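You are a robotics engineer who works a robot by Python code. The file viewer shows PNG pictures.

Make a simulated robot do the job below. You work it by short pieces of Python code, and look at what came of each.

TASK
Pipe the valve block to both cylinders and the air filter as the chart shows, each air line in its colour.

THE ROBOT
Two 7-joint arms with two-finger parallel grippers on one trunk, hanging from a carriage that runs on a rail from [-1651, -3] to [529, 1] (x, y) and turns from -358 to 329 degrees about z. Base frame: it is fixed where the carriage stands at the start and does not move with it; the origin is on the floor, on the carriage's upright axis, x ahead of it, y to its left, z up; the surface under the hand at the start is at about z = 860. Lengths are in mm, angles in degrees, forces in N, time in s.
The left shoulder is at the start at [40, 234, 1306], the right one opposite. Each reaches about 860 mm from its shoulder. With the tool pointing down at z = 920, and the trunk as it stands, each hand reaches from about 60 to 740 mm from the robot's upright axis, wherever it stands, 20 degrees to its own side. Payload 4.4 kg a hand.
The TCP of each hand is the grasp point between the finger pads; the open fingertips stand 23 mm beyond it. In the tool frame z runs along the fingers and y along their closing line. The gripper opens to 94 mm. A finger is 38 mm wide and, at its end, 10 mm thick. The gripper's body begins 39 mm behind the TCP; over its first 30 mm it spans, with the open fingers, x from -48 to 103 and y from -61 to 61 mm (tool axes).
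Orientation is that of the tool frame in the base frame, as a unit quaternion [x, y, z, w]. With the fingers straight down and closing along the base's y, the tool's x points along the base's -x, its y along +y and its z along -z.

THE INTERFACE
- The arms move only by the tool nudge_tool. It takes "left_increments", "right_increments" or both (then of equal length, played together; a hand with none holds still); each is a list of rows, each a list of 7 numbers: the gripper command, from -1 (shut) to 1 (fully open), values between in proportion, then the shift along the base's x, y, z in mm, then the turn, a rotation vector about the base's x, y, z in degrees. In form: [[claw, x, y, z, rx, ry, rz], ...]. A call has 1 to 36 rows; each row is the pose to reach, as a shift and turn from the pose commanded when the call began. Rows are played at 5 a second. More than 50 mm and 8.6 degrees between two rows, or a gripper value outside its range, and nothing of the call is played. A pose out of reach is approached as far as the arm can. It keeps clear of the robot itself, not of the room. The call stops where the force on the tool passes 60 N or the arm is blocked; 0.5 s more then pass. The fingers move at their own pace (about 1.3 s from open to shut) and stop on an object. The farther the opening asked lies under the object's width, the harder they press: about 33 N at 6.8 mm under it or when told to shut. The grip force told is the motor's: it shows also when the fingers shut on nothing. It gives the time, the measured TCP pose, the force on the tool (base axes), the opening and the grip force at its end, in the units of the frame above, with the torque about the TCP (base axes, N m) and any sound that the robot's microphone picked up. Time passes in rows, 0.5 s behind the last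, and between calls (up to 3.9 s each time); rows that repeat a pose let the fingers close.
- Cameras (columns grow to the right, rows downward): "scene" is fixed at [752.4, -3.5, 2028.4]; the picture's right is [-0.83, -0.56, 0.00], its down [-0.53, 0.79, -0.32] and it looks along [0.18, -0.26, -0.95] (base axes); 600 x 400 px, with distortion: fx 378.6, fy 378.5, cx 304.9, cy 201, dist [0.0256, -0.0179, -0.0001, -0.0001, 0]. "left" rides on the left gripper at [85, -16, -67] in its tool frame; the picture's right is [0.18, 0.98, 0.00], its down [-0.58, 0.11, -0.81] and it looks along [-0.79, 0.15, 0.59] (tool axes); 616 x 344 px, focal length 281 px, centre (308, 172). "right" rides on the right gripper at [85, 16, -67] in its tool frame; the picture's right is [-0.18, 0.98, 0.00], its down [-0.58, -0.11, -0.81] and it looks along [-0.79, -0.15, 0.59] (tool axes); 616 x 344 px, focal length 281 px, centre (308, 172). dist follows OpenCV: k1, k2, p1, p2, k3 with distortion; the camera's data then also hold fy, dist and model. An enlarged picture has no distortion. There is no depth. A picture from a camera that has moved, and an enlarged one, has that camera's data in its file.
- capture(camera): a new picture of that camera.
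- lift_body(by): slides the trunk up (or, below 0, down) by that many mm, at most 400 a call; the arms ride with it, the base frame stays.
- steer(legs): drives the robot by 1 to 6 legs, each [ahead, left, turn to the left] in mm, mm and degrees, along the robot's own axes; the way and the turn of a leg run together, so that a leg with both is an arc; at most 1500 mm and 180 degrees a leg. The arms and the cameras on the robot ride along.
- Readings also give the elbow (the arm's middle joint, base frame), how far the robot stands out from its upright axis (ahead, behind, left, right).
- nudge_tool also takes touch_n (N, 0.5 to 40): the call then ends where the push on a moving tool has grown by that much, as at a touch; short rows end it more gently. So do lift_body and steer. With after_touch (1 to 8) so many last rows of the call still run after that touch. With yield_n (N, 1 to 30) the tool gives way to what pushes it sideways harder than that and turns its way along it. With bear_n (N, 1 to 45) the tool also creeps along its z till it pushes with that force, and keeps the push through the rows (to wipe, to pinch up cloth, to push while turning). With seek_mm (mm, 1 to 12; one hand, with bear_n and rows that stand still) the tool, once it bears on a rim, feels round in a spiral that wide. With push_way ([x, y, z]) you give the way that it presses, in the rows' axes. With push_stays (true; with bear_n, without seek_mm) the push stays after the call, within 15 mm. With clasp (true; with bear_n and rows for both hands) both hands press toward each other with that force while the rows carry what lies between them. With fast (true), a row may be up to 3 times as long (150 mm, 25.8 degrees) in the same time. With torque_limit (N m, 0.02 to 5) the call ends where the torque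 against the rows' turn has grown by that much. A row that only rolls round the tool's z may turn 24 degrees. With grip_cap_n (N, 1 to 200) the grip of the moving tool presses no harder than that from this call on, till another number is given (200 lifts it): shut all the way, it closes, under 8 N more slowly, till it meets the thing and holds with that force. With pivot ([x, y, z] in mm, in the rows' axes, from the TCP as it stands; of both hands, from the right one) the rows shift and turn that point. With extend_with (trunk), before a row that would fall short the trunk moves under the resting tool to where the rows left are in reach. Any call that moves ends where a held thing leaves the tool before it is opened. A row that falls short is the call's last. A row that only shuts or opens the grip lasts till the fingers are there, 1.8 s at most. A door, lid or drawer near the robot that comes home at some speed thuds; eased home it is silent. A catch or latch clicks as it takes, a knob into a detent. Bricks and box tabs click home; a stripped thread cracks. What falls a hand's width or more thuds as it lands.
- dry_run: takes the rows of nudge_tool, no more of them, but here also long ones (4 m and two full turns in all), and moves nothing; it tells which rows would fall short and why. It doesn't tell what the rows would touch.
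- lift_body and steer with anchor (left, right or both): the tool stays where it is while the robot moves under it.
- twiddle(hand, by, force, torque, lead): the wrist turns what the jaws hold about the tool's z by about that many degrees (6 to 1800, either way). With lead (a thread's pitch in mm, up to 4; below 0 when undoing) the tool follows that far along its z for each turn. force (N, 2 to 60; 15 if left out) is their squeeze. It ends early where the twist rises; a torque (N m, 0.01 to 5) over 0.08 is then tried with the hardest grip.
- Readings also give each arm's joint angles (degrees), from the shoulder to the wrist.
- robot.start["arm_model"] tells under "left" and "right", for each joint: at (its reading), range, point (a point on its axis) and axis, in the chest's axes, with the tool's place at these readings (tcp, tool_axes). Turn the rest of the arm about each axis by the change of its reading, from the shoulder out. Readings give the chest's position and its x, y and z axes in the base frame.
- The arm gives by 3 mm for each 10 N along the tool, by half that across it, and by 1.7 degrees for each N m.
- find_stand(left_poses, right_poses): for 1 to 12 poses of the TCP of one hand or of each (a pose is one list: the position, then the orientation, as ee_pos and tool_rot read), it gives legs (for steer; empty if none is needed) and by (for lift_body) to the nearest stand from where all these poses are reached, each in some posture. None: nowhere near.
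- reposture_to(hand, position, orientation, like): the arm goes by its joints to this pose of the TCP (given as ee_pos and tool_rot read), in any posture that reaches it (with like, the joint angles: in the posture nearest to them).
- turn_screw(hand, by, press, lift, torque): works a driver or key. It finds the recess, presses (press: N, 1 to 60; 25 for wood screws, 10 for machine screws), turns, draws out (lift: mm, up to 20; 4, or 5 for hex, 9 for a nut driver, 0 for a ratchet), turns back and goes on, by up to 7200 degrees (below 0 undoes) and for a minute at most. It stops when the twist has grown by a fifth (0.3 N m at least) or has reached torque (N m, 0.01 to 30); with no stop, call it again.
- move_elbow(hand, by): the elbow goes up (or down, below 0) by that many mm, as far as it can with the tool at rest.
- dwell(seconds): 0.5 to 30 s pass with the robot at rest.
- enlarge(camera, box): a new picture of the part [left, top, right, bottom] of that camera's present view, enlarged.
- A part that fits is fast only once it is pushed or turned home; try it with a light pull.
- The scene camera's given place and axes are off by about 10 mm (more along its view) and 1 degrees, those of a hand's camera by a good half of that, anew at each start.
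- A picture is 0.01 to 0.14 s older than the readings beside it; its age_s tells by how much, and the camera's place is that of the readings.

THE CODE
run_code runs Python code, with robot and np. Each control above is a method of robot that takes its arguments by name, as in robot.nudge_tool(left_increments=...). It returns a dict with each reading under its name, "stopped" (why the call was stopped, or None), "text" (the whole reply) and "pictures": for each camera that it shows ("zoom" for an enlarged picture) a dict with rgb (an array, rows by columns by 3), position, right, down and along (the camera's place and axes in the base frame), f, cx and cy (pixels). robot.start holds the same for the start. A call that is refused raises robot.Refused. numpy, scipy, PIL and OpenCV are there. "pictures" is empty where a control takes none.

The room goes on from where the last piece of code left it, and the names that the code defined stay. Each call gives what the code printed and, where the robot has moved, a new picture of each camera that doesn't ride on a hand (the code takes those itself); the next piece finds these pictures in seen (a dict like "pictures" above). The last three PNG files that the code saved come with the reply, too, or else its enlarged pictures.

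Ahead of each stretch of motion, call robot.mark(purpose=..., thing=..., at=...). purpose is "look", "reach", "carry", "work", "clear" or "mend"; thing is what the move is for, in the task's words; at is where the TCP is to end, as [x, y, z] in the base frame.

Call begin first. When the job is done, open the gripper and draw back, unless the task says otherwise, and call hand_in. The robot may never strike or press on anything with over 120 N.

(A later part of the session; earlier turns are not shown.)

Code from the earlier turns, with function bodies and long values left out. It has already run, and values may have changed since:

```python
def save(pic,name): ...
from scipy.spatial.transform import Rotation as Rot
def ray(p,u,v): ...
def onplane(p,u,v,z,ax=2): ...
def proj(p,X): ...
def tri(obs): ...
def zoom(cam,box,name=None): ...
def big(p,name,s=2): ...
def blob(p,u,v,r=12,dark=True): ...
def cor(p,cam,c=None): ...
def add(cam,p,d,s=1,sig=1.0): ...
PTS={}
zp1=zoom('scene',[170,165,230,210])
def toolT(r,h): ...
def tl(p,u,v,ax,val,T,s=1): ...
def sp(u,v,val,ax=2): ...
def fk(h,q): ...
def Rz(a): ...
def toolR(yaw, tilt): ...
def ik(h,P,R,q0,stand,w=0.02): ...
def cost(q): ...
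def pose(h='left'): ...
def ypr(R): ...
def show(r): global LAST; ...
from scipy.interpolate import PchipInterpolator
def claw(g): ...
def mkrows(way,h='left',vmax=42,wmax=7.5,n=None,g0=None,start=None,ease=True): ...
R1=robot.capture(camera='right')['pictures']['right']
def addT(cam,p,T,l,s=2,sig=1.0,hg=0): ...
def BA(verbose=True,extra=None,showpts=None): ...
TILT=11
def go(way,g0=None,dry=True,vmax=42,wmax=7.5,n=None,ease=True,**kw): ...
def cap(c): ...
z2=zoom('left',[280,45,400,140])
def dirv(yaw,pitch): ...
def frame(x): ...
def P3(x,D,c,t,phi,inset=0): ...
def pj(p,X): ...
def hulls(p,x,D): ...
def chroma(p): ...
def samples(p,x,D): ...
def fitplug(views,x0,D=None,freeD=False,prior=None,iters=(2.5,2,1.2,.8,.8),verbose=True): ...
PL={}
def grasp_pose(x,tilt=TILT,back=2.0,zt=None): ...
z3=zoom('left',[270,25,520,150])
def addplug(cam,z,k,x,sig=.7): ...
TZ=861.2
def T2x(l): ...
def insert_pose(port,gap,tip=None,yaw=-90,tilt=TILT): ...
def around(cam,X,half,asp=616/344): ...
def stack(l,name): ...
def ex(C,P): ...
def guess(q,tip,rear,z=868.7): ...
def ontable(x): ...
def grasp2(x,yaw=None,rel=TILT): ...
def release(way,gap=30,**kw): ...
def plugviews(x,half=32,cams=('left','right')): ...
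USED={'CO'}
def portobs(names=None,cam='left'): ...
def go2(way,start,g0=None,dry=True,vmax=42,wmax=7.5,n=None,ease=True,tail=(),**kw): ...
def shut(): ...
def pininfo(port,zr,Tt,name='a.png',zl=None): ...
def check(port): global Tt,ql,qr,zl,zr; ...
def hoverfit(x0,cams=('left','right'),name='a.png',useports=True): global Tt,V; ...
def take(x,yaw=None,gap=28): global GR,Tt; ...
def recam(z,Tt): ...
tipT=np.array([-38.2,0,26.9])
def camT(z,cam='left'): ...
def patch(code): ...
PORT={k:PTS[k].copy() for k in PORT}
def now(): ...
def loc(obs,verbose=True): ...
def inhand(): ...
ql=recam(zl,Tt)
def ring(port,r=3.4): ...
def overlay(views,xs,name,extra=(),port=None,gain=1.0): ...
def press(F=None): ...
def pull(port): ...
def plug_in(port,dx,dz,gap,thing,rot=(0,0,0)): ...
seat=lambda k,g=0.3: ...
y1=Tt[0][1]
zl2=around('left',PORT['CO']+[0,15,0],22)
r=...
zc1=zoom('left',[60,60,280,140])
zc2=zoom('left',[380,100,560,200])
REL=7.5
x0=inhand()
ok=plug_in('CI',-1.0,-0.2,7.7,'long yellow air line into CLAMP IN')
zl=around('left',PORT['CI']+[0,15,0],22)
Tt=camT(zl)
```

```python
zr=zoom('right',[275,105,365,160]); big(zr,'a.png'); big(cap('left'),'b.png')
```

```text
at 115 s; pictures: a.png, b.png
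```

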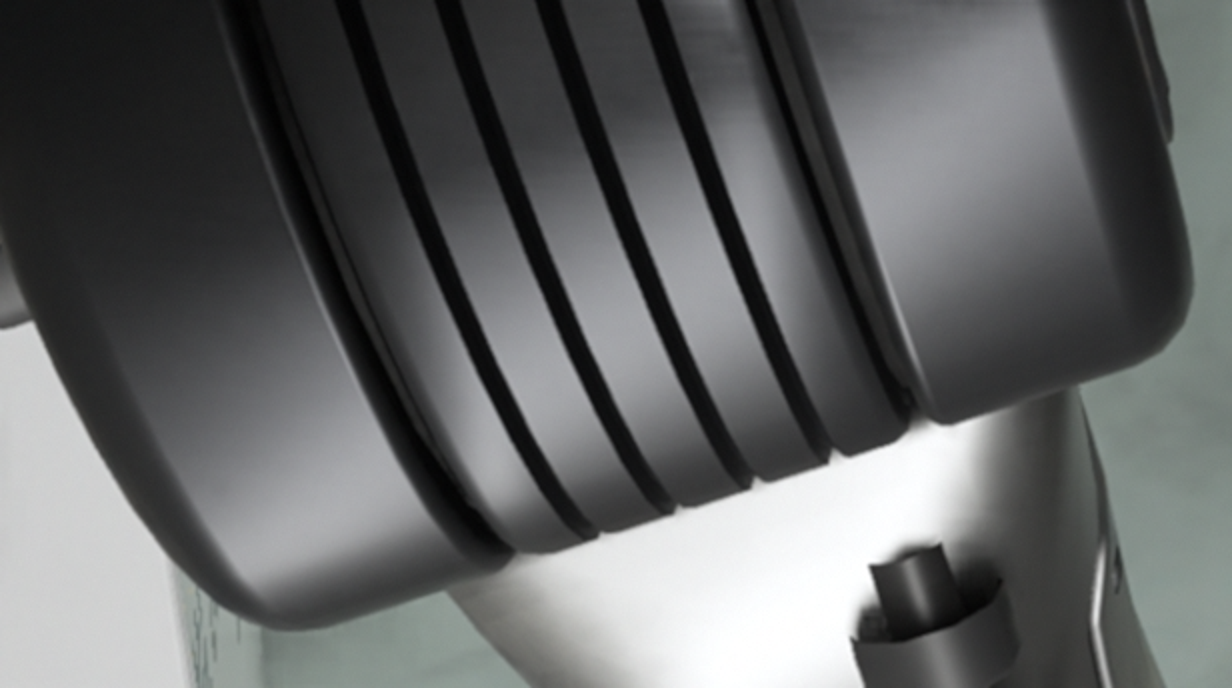

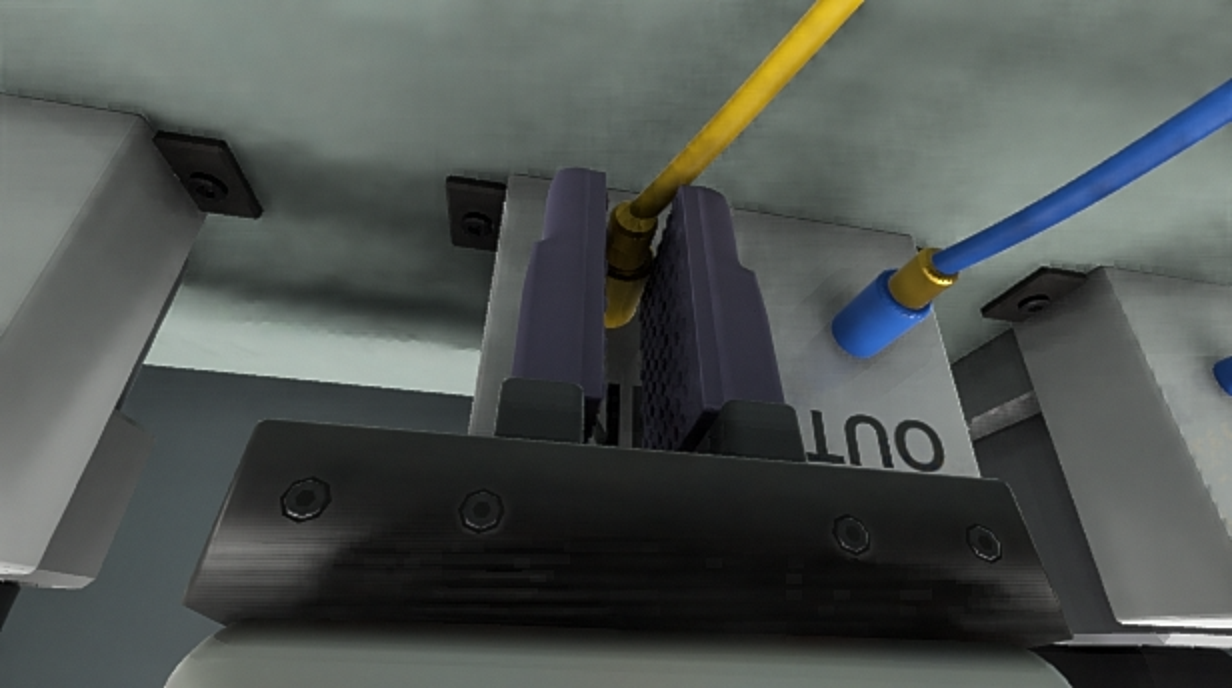

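```python
print(onplane(cor(R1,'right'),612/2,263/2,868))
robot.mark(purpose='reach',thing='long yellow air line, second plug',at=[865,-400,890])
r=release([((577,-433,955),-90,8,30),((700,-400,975),-85,9,30),((855,-385,955),-75,10,30)],vmax=36)
L_=cap('left'); big(L_,'a.png'); zr=zoom('right',[275,105,365,160]); big(zr,'b.png')
```

```text
[ 889.5 -431.3  868. ]
t 119.0 stopped None | L [ 855.1 -383.   958.2] [-75.33, 9.73, -0.03] F [-0.1, 0.6, 0.0] T [0.01, 0.01, -0.03] gap 30.5 grip 0.1 q [34.9, 68.8, -62.2, 123.9, 51.8, -76.4, 69.5] el [1083.3, -140.7, 1188.5]
{"left joints allow a turn about the tool's z of": [250.0, -150.0]}
at 119 s; pictures: scene, a.png, b.png
```

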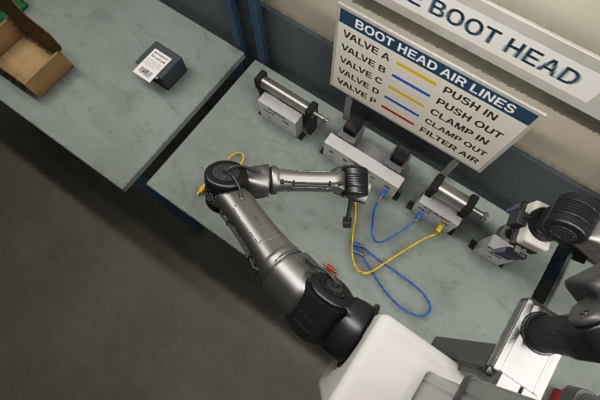

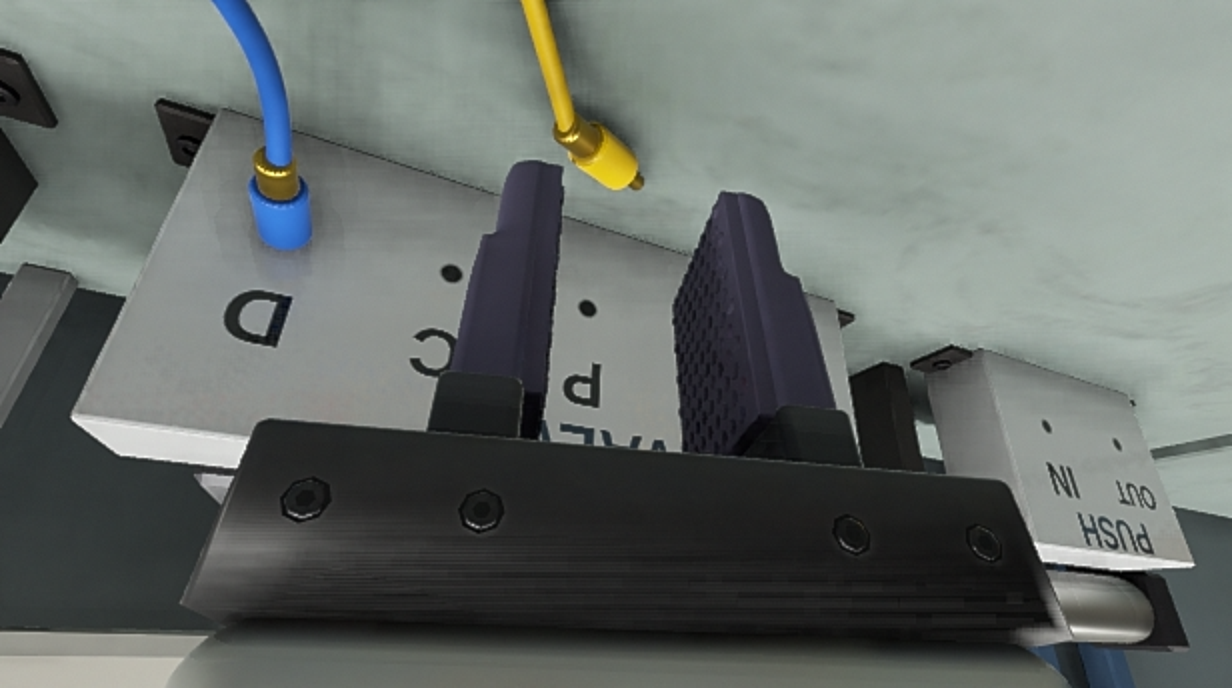

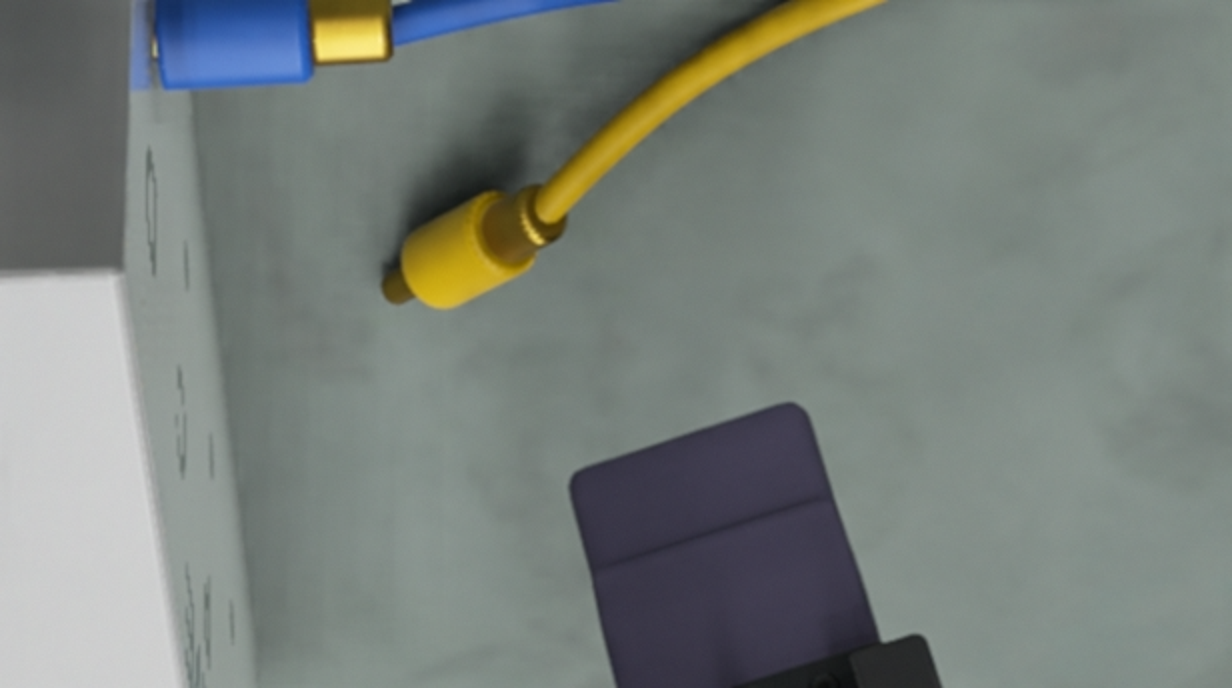

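```python
def from2(tipobs,rearobs):
    a,e1=T2x(tipobs); b,e2=T2x(rearobs); d=a-b; print('len',np.linalg.norm(d).round(1),e1,e2)
    return np.array([*a,np.degrees(np.arctan2(d[1],d[0])),np.degrees(np.arcsin(d[2]/np.linalg.norm(d)))])
x0=from2([(L_,'left',638,184),(zr,'right',396,288)],[(L_,'left',566,130),(zr,'right',545,212)]); print(x0)
Tt=loc(portobs()); zl=around('left',x0[:3]-24*dirv(x0[3],x0[4]),30)
V=[recam(zl,Tt),cor(zr,'right')]; x=fitplug(V,x0,iters=(3,2,1.2,.8,.8)); overlay(V,[x],'a.png')
x1=fitplug(V[:1],x,prior=ontable)
G,yw,tl_=grasp2(x); R=toolR(yw,tl_); print(G,yw,tl_)
def clearance(G,R,gap=30):
    pts={'rail':[(sx*27,sy*50,z) for sx in(-1,1) for sy in(-1,1) for z in(-39,-92)],'box':[(-48,sy*15,z) for sy in(-1,1) for z in(-46,-86)],'finger':[(sx*19,sy*(gap/2+16),z) for sx in(-1,1) for sy in(-1,1) for z in(23,-30)],'cam':[(x,y,z) for x in(70,105) for y in(-34,2) for z in(-50,-90)]}
    for k,l in pts.items():
        W=G+np.array(l)@R.T; i=W[:,1].argmin(); print(k,'nearest to faces',W[i],'lowest',W[:,2].min().round(1))
clearance(G,R)
```

```text
len 47.5 [0.67, 0.67] [0.31, 0.31]
[ 884.3 -439.5  863.1  -34.7  -17.9]
ports ['P', 'C', 'PO', 'PI']
loc [0.64, 0.53, 0.08, 0.01, -0.02, 0.05] res [0.1, 0.03, -0.05, -0.03, -0.02, -0.02, 0.04, 0.02] true TCP [ 855.8 -384.2  955.3]
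plug [ 884.9 -438.7  862.6  -34.6  -17.2] n [33, 25] rms 1.33 sleeve z 869.9 
plug [ 884.1 -437.   864.3  -34.5  -17.1] n [33] rms 0.84 sleeve z 871.5 
[ 858.3 -420.3  893. ] -34.646143724542775 -6.241956930920427
rail nearest to faces [ 860.1 -482.4  981.5] lowest 928.8
box nearest to faces [ 896.7 -465.1  973.3] lowest 933.5
finger nearest to faces [ 858.9 -458.4  920.7] lowest 868.1
cam nearest to faces [ 789.7 -414.3  990.1] lowest 950.3
at 119 s; pictures: a.png
```

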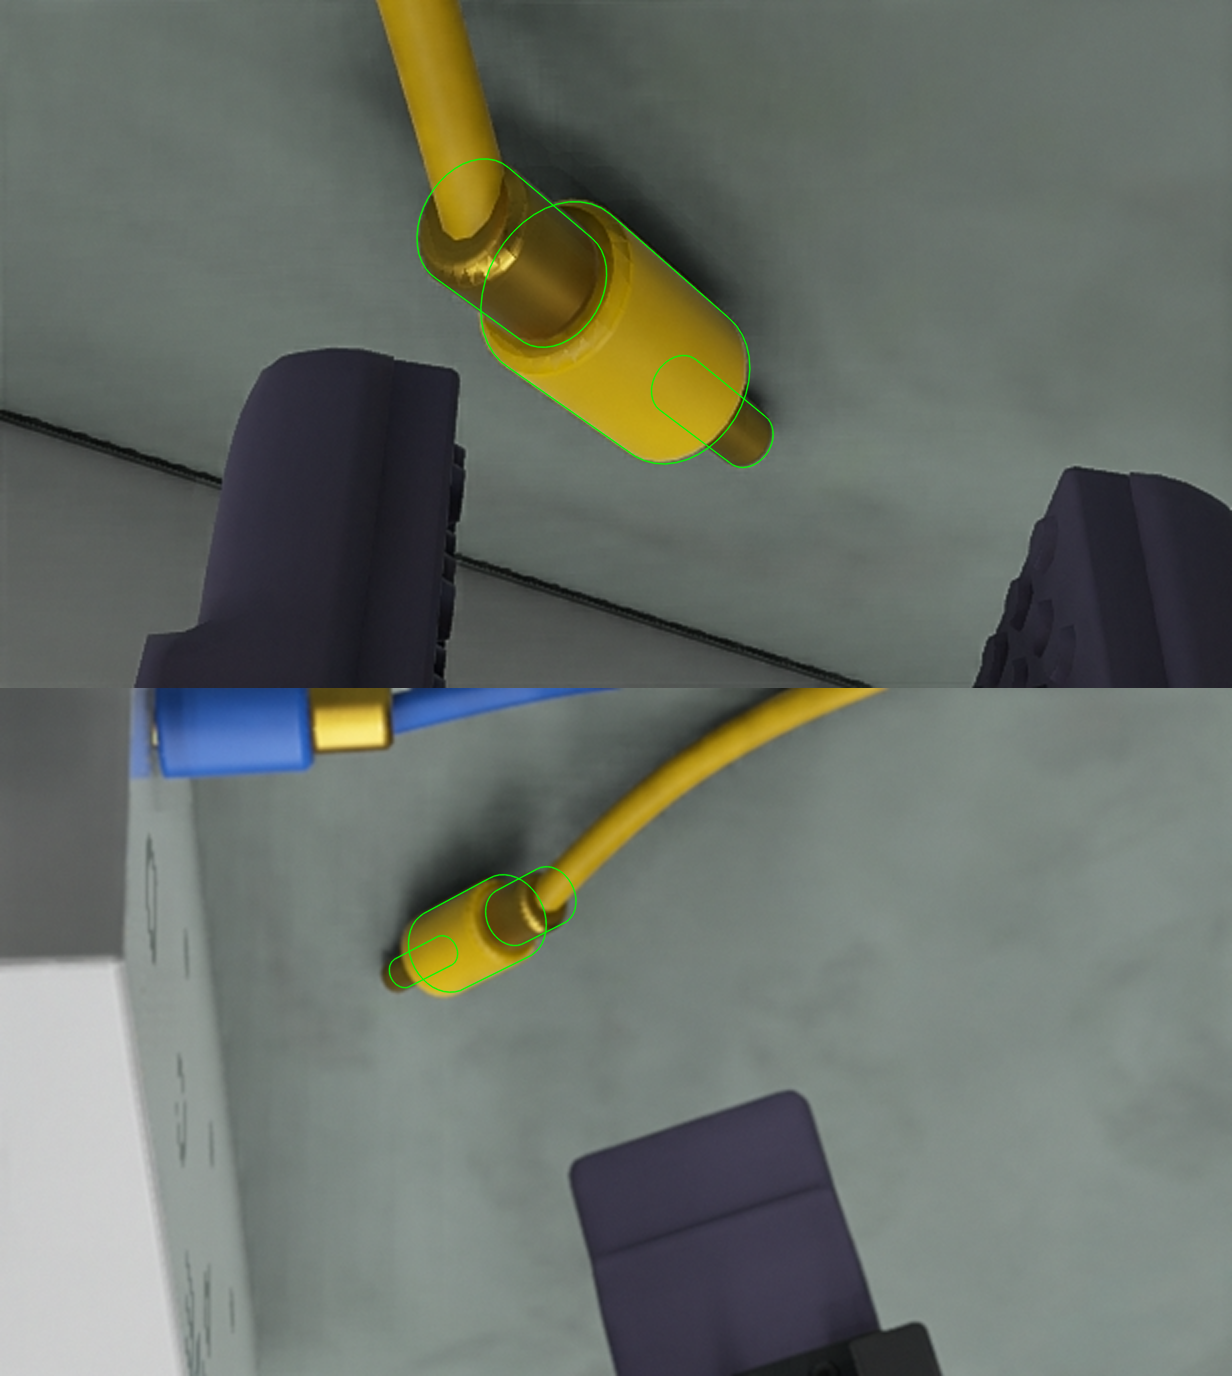

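```python
def ypr(R):
    e=Rot.from_matrix(R@np.diag([-1,1,-1.])).as_euler('ZYX',degrees=True); return float(e[0]),float(-e[1]),float(e[2])
def toolR(yaw,tilt,roll=0): return Rot.from_euler('ZYX',[yaw,-tilt,roll],degrees=True).as_matrix()@np.diag([-1,1,-1.])
def mkrows(way,h='left',vmax=42,wmax=7.5,n=None,g0=None,start=None,ease=True):
    p0,R0=start or pose(h); y0,t0,r0=ypr(R0)
    g0=way[0][3] if g0 is None else g0
    W=np.array([[*p0,y0,t0,r0,g0]]+[[*w[0],w[1],w[2],w[4] if len(w)>4 else 0,w[3]] for w in way],float)
    L_=lambda X:np.maximum(np.linalg.norm(np.diff(X[:,:3],axis=0),axis=1)/vmax,np.linalg.norm(np.diff(X[:,3:6],axis=0),axis=1)/wmax)
    s=np.r_[0,np.cumsum(np.maximum(L_(W),1e-3))]; f=PchipInterpolator(s,W); ss=np.linspace(0,s[-1],600)
    c=np.r_[0,np.cumsum(L_(f(ss))+1e-9)]; L=c[-1]
    if n is None: n=int(np.ceil(L))+(2 if ease and L>1.5 else 0)
    n=max(n,1); v=np.ones(n)
    if ease and n>=4: v[0]=.45; v[-1]=.3; v[-2]=.7
    return [[float(a) for a in [claw(x[6]),*(x[:3]-p0),*np.degrees(Rot.from_matrix(toolR(*x[3:6])@R0.T).as_rotvec())]] for x in f(np.interp(np.cumsum(v)/v.sum()*L,c,ss))]
def grasp3(x,dyaw=0,roll=0,rel=TILT):
    # hand frame from the plug's frame: turned by dyaw, rolled about the plug's axis, leaning by rel
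    R=Rot.from_euler('ZYX',[x[3]+dyaw,-x[4],roll],degrees=True).as_matrix()@toolR(0,rel); th=np.radians(rel)
    zc=21.6; xc=-((19*np.cos(th)+22.5*np.sin(th)+3-10.5)-zc*np.sin(th))/np.cos(th)
    return x[:3]-dirv(x[3],x[4])*24.5-R@[xc,0,zc],R
def clear2(G,R,gap):
    body=np.array([(sx*27,sy*48,z) for sx in(-1,1) for sy in(-1,1) for z in np.linspace(-39,-92,12)]+[(-48,sy*15,z) for sy in(-1,1) for z in np.linspace(-46,-86,8)]+[(sx*20,sy*(gap/2+17),z) for sx in(-1,1) for sy in(-1,1) for z in(5,-35)])
    W=G+body@R.T; W=W[W[:,2]<973]
    tips=G+np.array([(sx*18,sy*w,z) for sx in(-1,1) for sy in(-1,1) for w,z in((gap/2,23),(gap/2+6,23),(gap/2+10,18))])@R.T
    return round(W[:,1].min()+471,1),round(tips[:,2].min()-TZ,1)
xy2=np.array([884.5,-438,863.8,-34.6,-17.1])
for dy in(0,-8,-15):
  for ro in(0,-8,-14,-20):
    G,R=grasp3(xy2,dy,ro); print(dy,ro,clear2(G,R,26),G,np.round(ypr(R),1))
```

```text
0 0 (np.float64(-8.2), np.float64(7.7)) [ 857.7 -419.5  893.7] [-34.6  -6.1   0. ]
0 -8 (np.float64(0.9), np.float64(5.2)) [ 859.1 -417.3  893.5] [-33.1  -6.2  -7.7]
0 -14 (np.float64(6.4), np.float64(3.3)) [ 860.1 -415.6  893.2] [-31.9  -6.4 -13.5]
0 -20 (np.float64(12.2), np.float64(1.5)) [ 861.1 -414.   892.6] [-30.8  -6.7 -19.2]
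-8 0 (np.float64(-6.9), np.float64(7.7)) [ 858.5 -418.5  893.7] [-42.6  -6.1   0. ]
-8 -8 (np.float64(1.7), np.float64(5.2)) [ 860.2 -416.5  893.5] [-41.1  -6.2  -7.7]
-8 -14 (np.float64(6.4), np.float64(3.3)) [ 861.5 -415.   893.2] [-39.9  -6.4 -13.5]
-8 -20 (np.float64(11.5), np.float64(1.5)) [ 862.6 -413.5  892.6] [-38.8  -6.7 -19.2]
-15 0 (np.float64(-4.9), np.float64(7.7)) [ 859.3 -417.7  893.7] [-49.6  -6.1   0. ]
-15 -8 (np.float64(3.1), np.float64(5.2)) [ 861.3 -416.   893.5] [-48.1  -6.2  -7.7]
-15 -14 (np.float64(7.1), np.float64(3.3)) [ 862.7 -414.6  893.2] [-46.9  -6.4 -13.5]
-15 -20 (np.float64(11.5), np.float64(1.5)) [ 864.  -413.2  892.6] [-45.8  -6.7 -19.2]
at 119 s; pictures: none, as the robot has not moved
```

```python
def wp(G,R,gap,y0=None):
    y,t,ro=ypr(R); y0=ypr(pose()[1])[0] if y0 is None else y0; return (G,y0+(y-y0+180)%360-180,t,gap,ro)
G,R=grasp3(xy2,0,-14)
robot.mark(purpose='reach',thing='long yellow air line, second plug',at=G.tolist())
r=go2([wp(G-R[:,2]*36,R,28)],Tt,g0=30,vmax=20)
ob=portobs(); Tt=loc(ob); zl=around('left',xy2[:3]-24*dirv(xy2[3],xy2[4]),30); V=[recam(zl,Tt)]
x=fitplug(V,xy2,prior=lambda x:ontable(x)+[(x[4]+17.1)/1.5],iters=(4,3,2,1.2,.8,.8)); overlay(V,[x],'a.png'); print(clear2(*grasp3(x,0,-14),26))
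```

```text
t 121.1 stopped None | L [ 866.3 -409.2  928.8] [-31.82, -6.14, -13.34] F [0.1, 0.4, 0.4] T [0.0, 0.0, -0.01] gap 28.2 grip 0.1 q [29.7, 68.6, -56.4, 112.4, 67.0, -61.6, 98.2] el [1085.5, -132.7, 1178.1]
{"left joints allow a turn about the tool's z of": [270.0, -120.0]}
ports ['C']
loc [0.07, 0.22, -0.19, 0.01, -0.0, -0.0] res [0.02, -0.01] true TCP [ 867.7 -409.6  927.7]
plug [ 884.1 -437.7  864.5  -34.5  -16.5] n [35] rms 0.81 sleeve z 871.5 
(np.float64(7.1), np.float64(3.9))
at 121 s; pictures: scene, a.png
```

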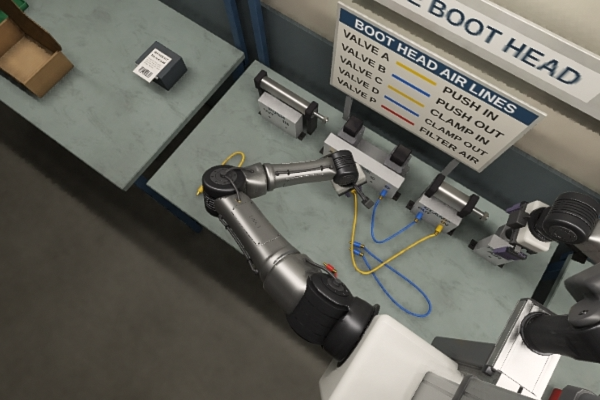

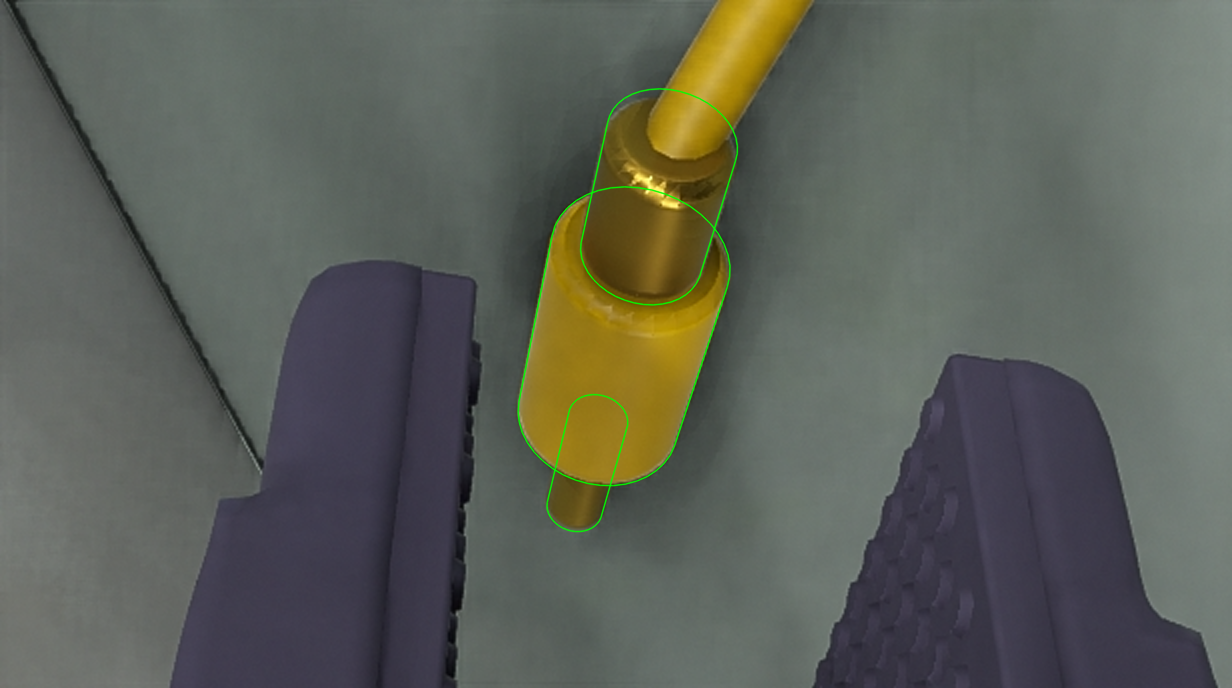

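```python
def take3(x,roll=0,dyaw=0,gap=26,rel=TILT):
    global REL,tipT
    G,R=grasp3(x,dyaw,roll,rel); c=clear2(G,R,gap)
    if c[1]<0.8: G[2]+=0.8-c[1]
    tipT=R.T@(x[:3]-G); tipT[1]=0; REL=rel; print('grasp',G,np.round(ypr(R),1),c,'tipT',tipT)
    r=go2([wp(G-R[:,2]*12,R,28),wp(G,R,gap)],Tt,g0=28,vmax=5,touch_n=8)
    if r and not r['stopped']:
        r=shut(); return 12.5<r['left_finger_gap']<15
    return False
def check(port,extra_obs=(),side=True):
    global Tt,zl,zr,ql,qr
    Tt=loc(portobs()+list(extra_obs)); zl=around('left',PORT[port]+[0,20,0],26); ql=recam(zl,Tt); Vv=[ql]
    if side: zr=around('right',PORT[port]+[0,18,0],28); qr=cor(zr,'right'); Vv.append(qr)
    x0=inhand(); print('model tip - port',x0[:3]-PORT[port],np.round(ypr(Tt[1]),1)); overlay(Vv,[x0],'a.png',port=port,gain=1.2); return x0
if take3(x,-14):
    Pp=insert_pose('C',12); robot.mark(purpose='carry',thing='long yellow air line, second plug',at=Pp.tolist())
    r=go2([((855,-403,915),-50,0,0,-8),((835,-405,922),-82,10,0,0),(Pp,-90,TILT,0)],now(),vmax=20)
    if r: x0=check('C')
```

```text
grasp [ 859.5 -415.2  893.5] [-31.9  -5.8 -13.5] (np.float64(7.1), np.float64(3.9)) tipT [-35.6   0.   26.3]
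t 123.7 stopped None | L [ 859.1 -414.2  893.2] [-32.05, -5.77, -13.73] F [-0.2, 0.6, -0.4] T [0.01, -0.03, 0.04] gap 26.6 grip 0.0 q [28.1, 64.8, -57.6, 108.4, 63.5, -59.3, 97.7] el [1073.4, -140.9, 1157.0]
{"left joints allow a turn about the tool's z of": [270.0, -80.0]}
t 124.5 stopped None | L [ 859.6 -415.3  894.4] [-32.05, -5.77, -13.73] F [-0.4, -0.3, 0.2] T [-0.02, 0.01, 0.0] gap 13.9 grip 33.3 q [28.2, 64.7, -57.6, 108.5, 63.5, -59.5, 97.8] el [1073.4, -140.9, 1157.0]
{"left joints allow a turn about the tool's z of": [270.0, -80.0]}
t 127.1 stopped None | L [ 826.9 -419.6  917.7] [-90.02, 10.87, 0.16] F [-0.1, -0.8, 0.5] T [0.02, 0.03, 0.04] gap 13.9 grip 33.3 q [38.9, 61.5, -68.2, 115.4, 49.8, -71.9, 54.7] el [1062.4, -176.4, 1158.3]
{"left joints allow a turn about the tool's z of": [240.0, -200.0]}
ports ['A', 'B']
loc [0.57, 0.52, -0.04, 0.01, -0.0, 0.05] res [0.01, -0.01, 0.04, -0.01] true TCP [ 827.9 -419.8  917.5]
model tip - port [-0.3 11.2 -3. ] [-90.   10.8  -0. ]
at 132 s; pictures: scene, a.png
```

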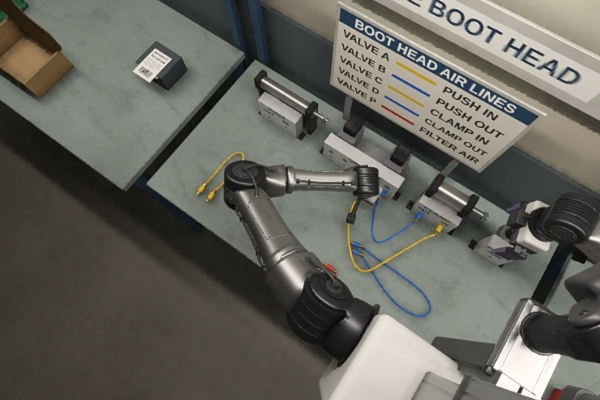

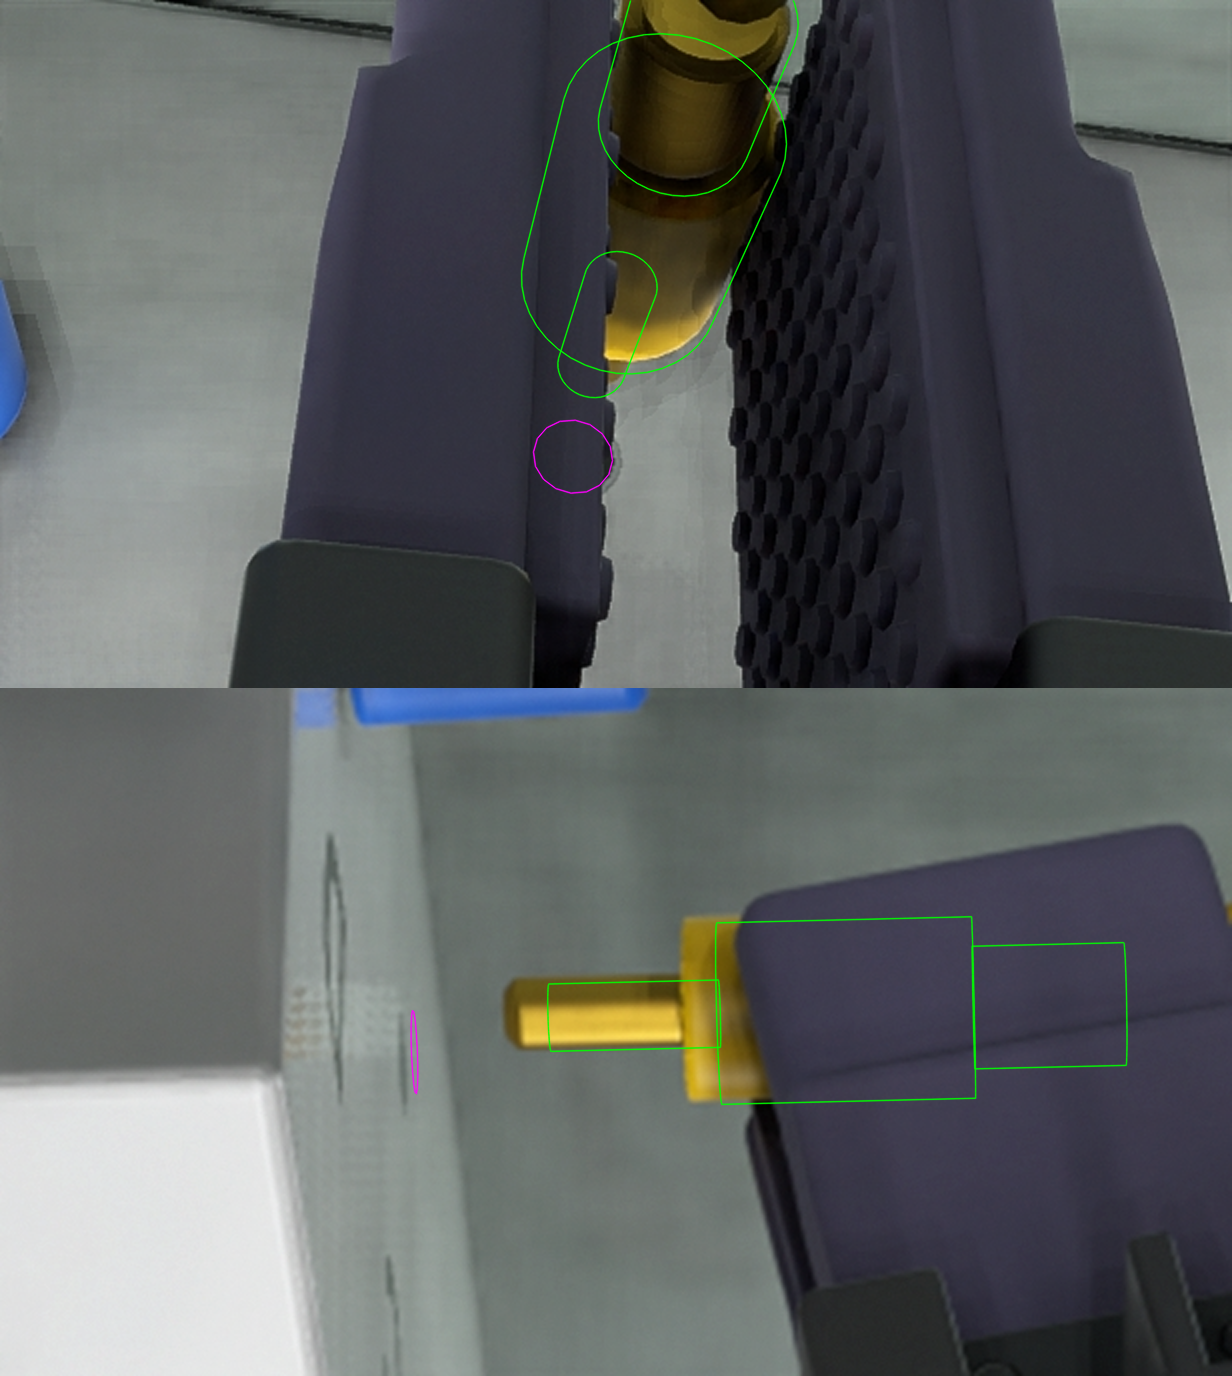

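```python
ok=plug_in('C',0.4,4.5,8.5,'long yellow air line into VALVE C'); print(ok)
zr=around('right',PORT['C']+[0,18,0],28); big(zr,'a.png')
```

```text
t 138.7 stopped None | L [ 828.1 -437.1  923.7] [-89.93, 10.3, 0.07] F [-1.2, 7.3, 1.5] T [0.13, 0.06, 0.02] gap 13.9 grip 32.6 q [40.8, 59.8, -67.4, 112.4, 52.0, -73.1, 52.4] el [1054.9, -186.9, 1155.3]
{"left joints allow a turn about the tool's z of": [240.0, -200.0]}
went 18.0 of 22.5
t 140.3 stopped None | L [ 828.5 -442.3  922.3] [-90.09, 9.82, 0.09] F [-1.0, 16.3, 3.4] T [0.2, 0.03, 0.01] gap 13.9 grip 32.9 q [41.4, 59.0, -67.2, 111.0, 52.7, -73.5, 51.4] el [1052.1, -191.5, 1152.0]
{"left joints allow a turn about the tool's z of": [250.0, -200.0], 'heard': 'snap'}
depth 16.6
t 141.5 stopped None | L [ 826.9 -443.   924. ] [-89.84, 11.2, -0.02] F [-0.8, -6.7, -2.5] T [-0.1, 0.04, 0.02] gap 13.9 grip 34.0 q [40.5, 59.7, -67.1, 112.3, 51.3, -72.6, 52.5] el [1056.2, -186.3, 1153.8]
{"left joints allow a turn about the tool's z of": [240.0, -200.0]}
gave by 2.9 pull [-0.8, -6.7, -2.5]
False
at 142 s; pictures: scene, a.png
```

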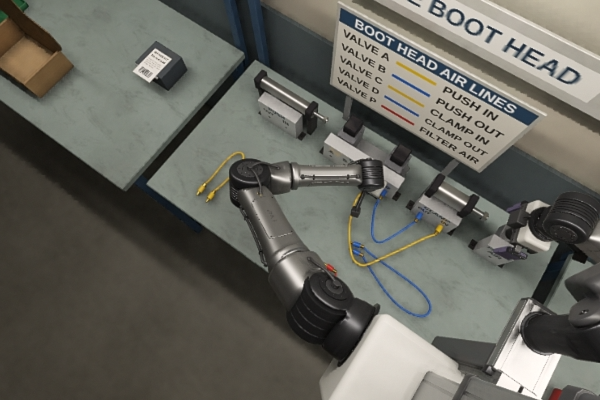

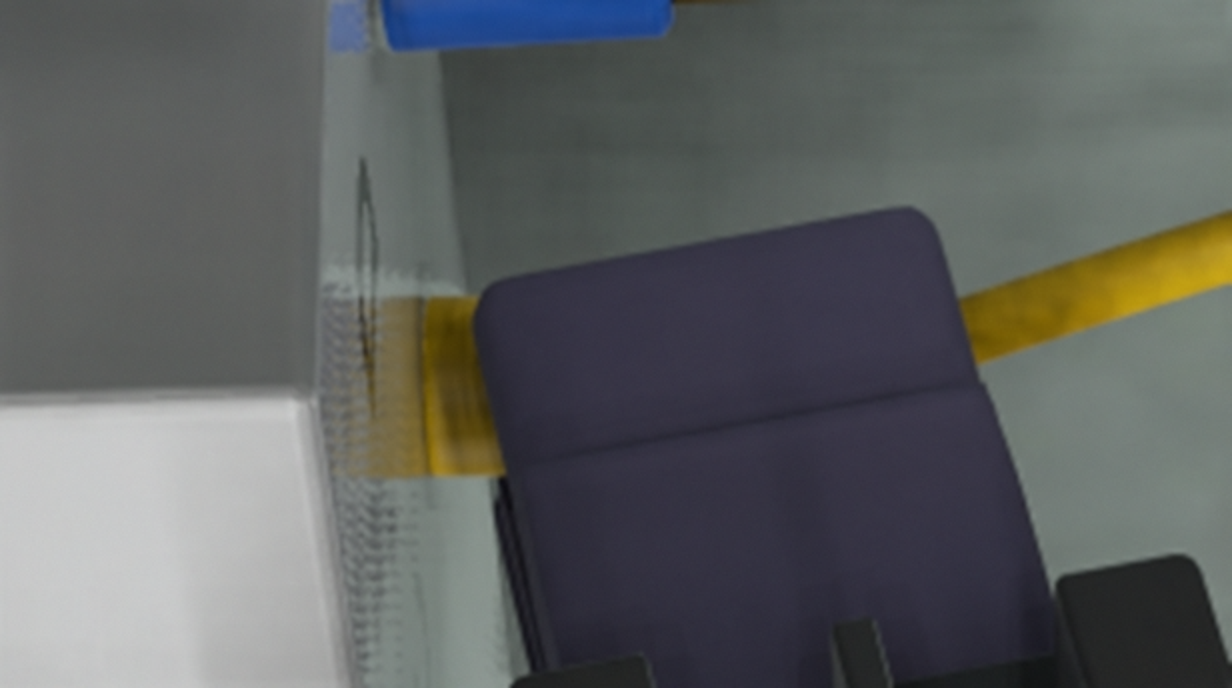

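```python
USED.add('C')
PL['yS1']=fitplug([cor(zp1,'scene'),cor(z2,'left'),cor(z3,'left')],[1272,-117.5,867.7,91,-2.5],iters=(3,2,1.2,.8))
G,R=grasp3(PL['yS1']); print(G,ypr(R))
Hh=G-R[:,2]*42
robot.mark(purpose='reach',thing='short yellow air line',at=G.tolist())
r=release([((830,-432,955),-90,11,30),((1020,-330,1000),-25,10,30),((1220,-195,985),60,9,30),(Hh,89.5,ypr(R)[1],30)],wmax=8)
def hoverfit(x0,cams=('left','right'),name='a.png'):
    global Tt,V
    ob=portobs(); Tt=loc(ob)
    zs=plugviews(x0,cams=cams); V=[recam(z,Tt) if c=='left' else cor(z,c) for z,c in zip(zs,cams)]
    x=fitplug(V[:1],x0,prior=lambda x:ontable(x)+[(x[4]-x0[4])/2.],iters=(5,4,3,2,1.2,.8,.8)); overlay(V,[x],name); return x
if r: x=hoverfit(PL['yS1'])
```

```text
plug [1271.8 -117.4  867.    91.2   -2.6] n [45, 39, 34] rms 1.38 sleeve z 868.1 
[1272.7 -156.5  887.8] (91.20218173398604, 8.444275875263667, 0.0)
t 148.9 stopped None | L [1274.2 -157.7  930.2] [89.43, 7.95, 0.04] F [-0.7, 0.5, -0.8] T [0.01, 0.01, -0.02] gap 29.4 grip 0.0 q [29.3, 98.8, -87.2, 76.5, 114.5, -45.0, 146.9] el [1120.7, -25.6, 1333.3]
{"left joints allow a turn about the tool's z of": [320.0, -20.0]}
ports []
loc [0.0, 0.0, 0.0, 0.0, 0.0, 0.0] res [] true TCP [1274.4 -157.7  929.3]
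plug [1273.1 -118.5  868.5   91.4   -2.1] n [37] rms 0.55 sleeve z 869.4
at 149 s; pictures: scene, a.png
```

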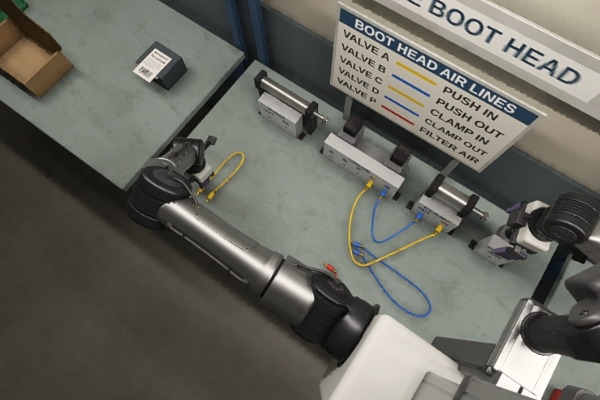

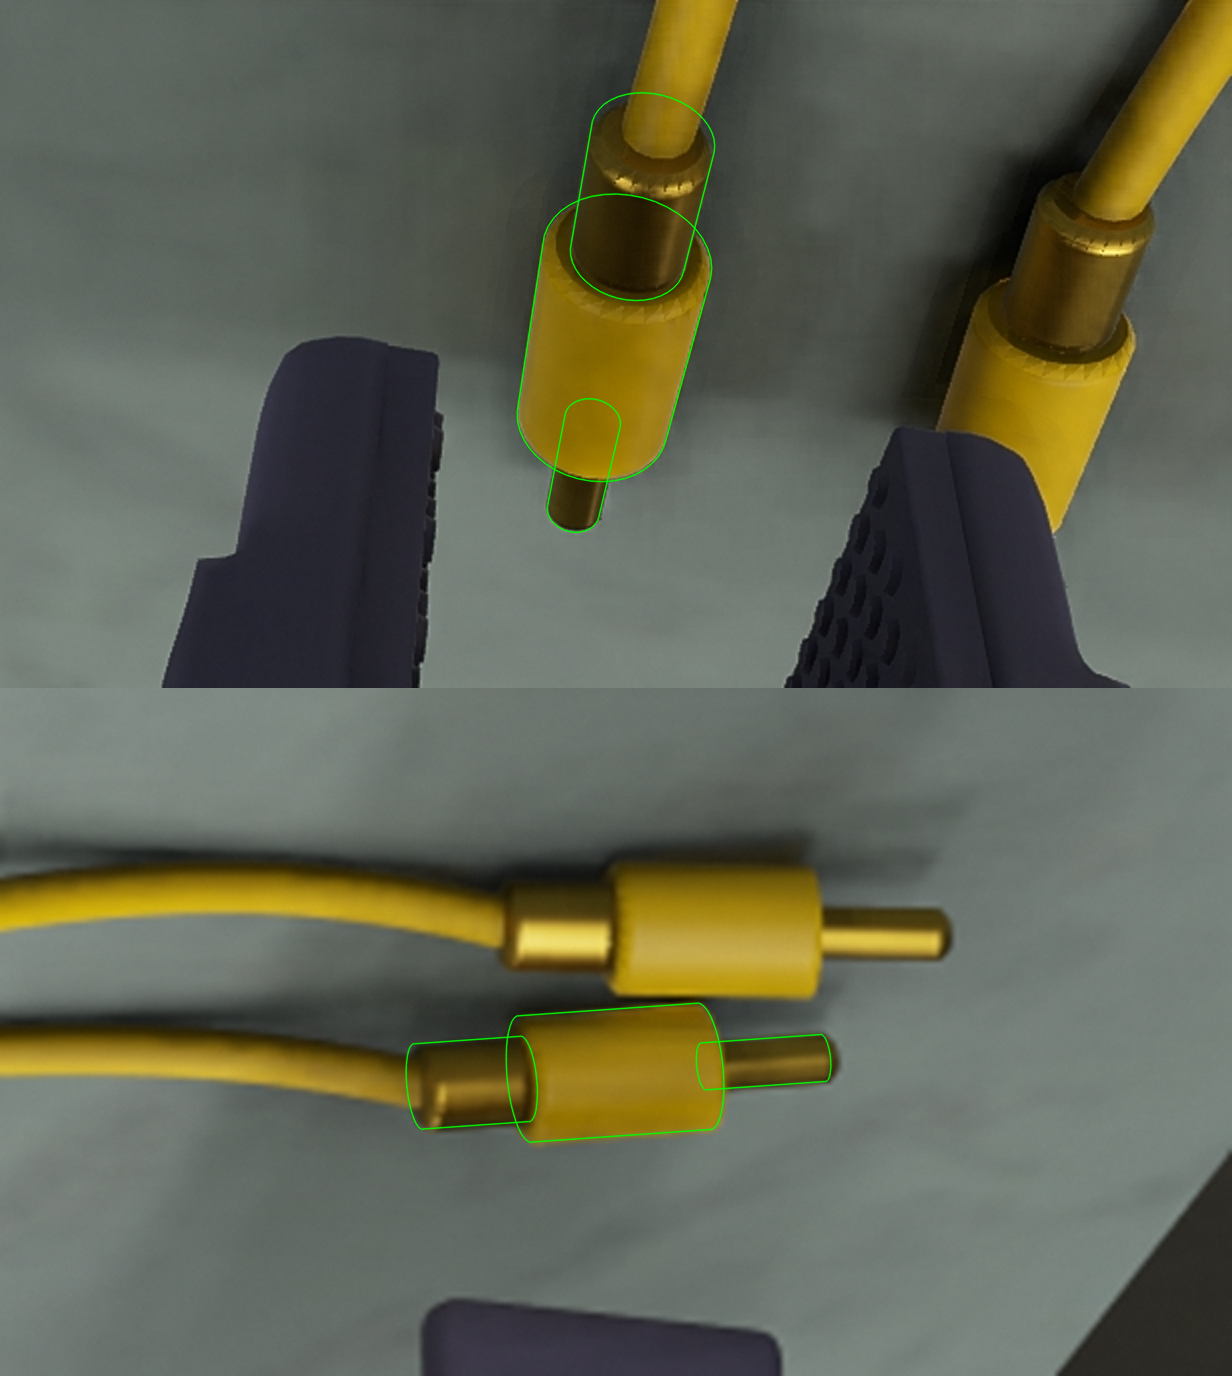

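```python
_mk=mkrows
def mkrows(*a,**k):
    rows=_mk(*a,**k); prev=np.zeros(3)
    for r in rows:
        v=np.array(r[4:]); n=np.linalg.norm(v)
        if n>90:
            w=v/n*(n-360)
            if np.linalg.norm(w-prev)<np.linalg.norm(v-prev): v=w; r[4:]=v.tolist()
        prev=v
    return rows
if take3(x):
    Pp=insert_pose('A',12); robot.mark(purpose='carry',thing='short yellow air line',at=Pp.tolist())
    r=go2([((1262,-178,990),75,9,0),((1200,-265,1085),5,10,0),((1120,-335,1050),-60,TILT,0),((1060,-360,975),-85,TILT,0),((1005,-388,932),-90,TILT,0),(Pp,-90,TILT,0)],now(),vmax=30,wmax=8)
    if r: x0=check('A'); big(cap('left'),'b.png')
```

```text
grasp [1274.1 -157.6  889. ] [91.4  8.9  0. ] (np.float64(272.1), np.float64(2.3)) tipT [-35.6   0.   26.3]
t 151.6 stopped None | L [1273.6 -158.4  889. ] [91.45, 8.68, 0.13] F [-0.6, -0.3, -0.8] T [-0.03, -0.01, -0.03] gap 26.4 grip 0.1 q [27.7, 93.1, -88.9, 70.5, 117.1, -43.1, 146.6] el [1120.8, -45.7, 1302.6]
{"left joints allow a turn about the tool's z of": [320.0, -20.0]}
t 152.6 stopped None | L [1273.7 -158.4  889.1] [91.45, 8.68, 0.13] F [0.0, 0.1, 0.6] T [-0.07, -0.04, 0.01] gap 13.5 grip 33.6 q [27.7, 93.1, -88.9, 70.5, 117.1, -43.1, 146.6] el [1120.8, -45.7, 1302.6]
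{"left joints allow a turn about the tool's z of": [320.0, -20.0]}
t 159.1 stopped None | L [ 983.2 -418.8  920.7] [-89.5, 11.44, -0.13] F [0.6, 0.7, -0.8] T [-0.01, 0.05, 0.01] gap 13.4 grip 32.7 q [34.3, 75.5, -63.8, 103.9, 63.3, -56.3, 33.0] el [1099.2, -116.1, 1218.4]
{"left joints allow a turn about the tool's z of": [200.0, -140.0]}
ports ['B', 'P', 'PI']
loc [0.61, -0.64, -0.26, 0.0, 0.04, 0.04] res [-0.01, 0.01, 0.06, 0.03, -0.02, -0.03] true TCP [ 983.3 -420.5  919.2]
model tip - port [-0.9 10.3 -0.8] [-89.7  11.5  -0.1]
at 159 s; pictures: scene, a.png, b.png
```

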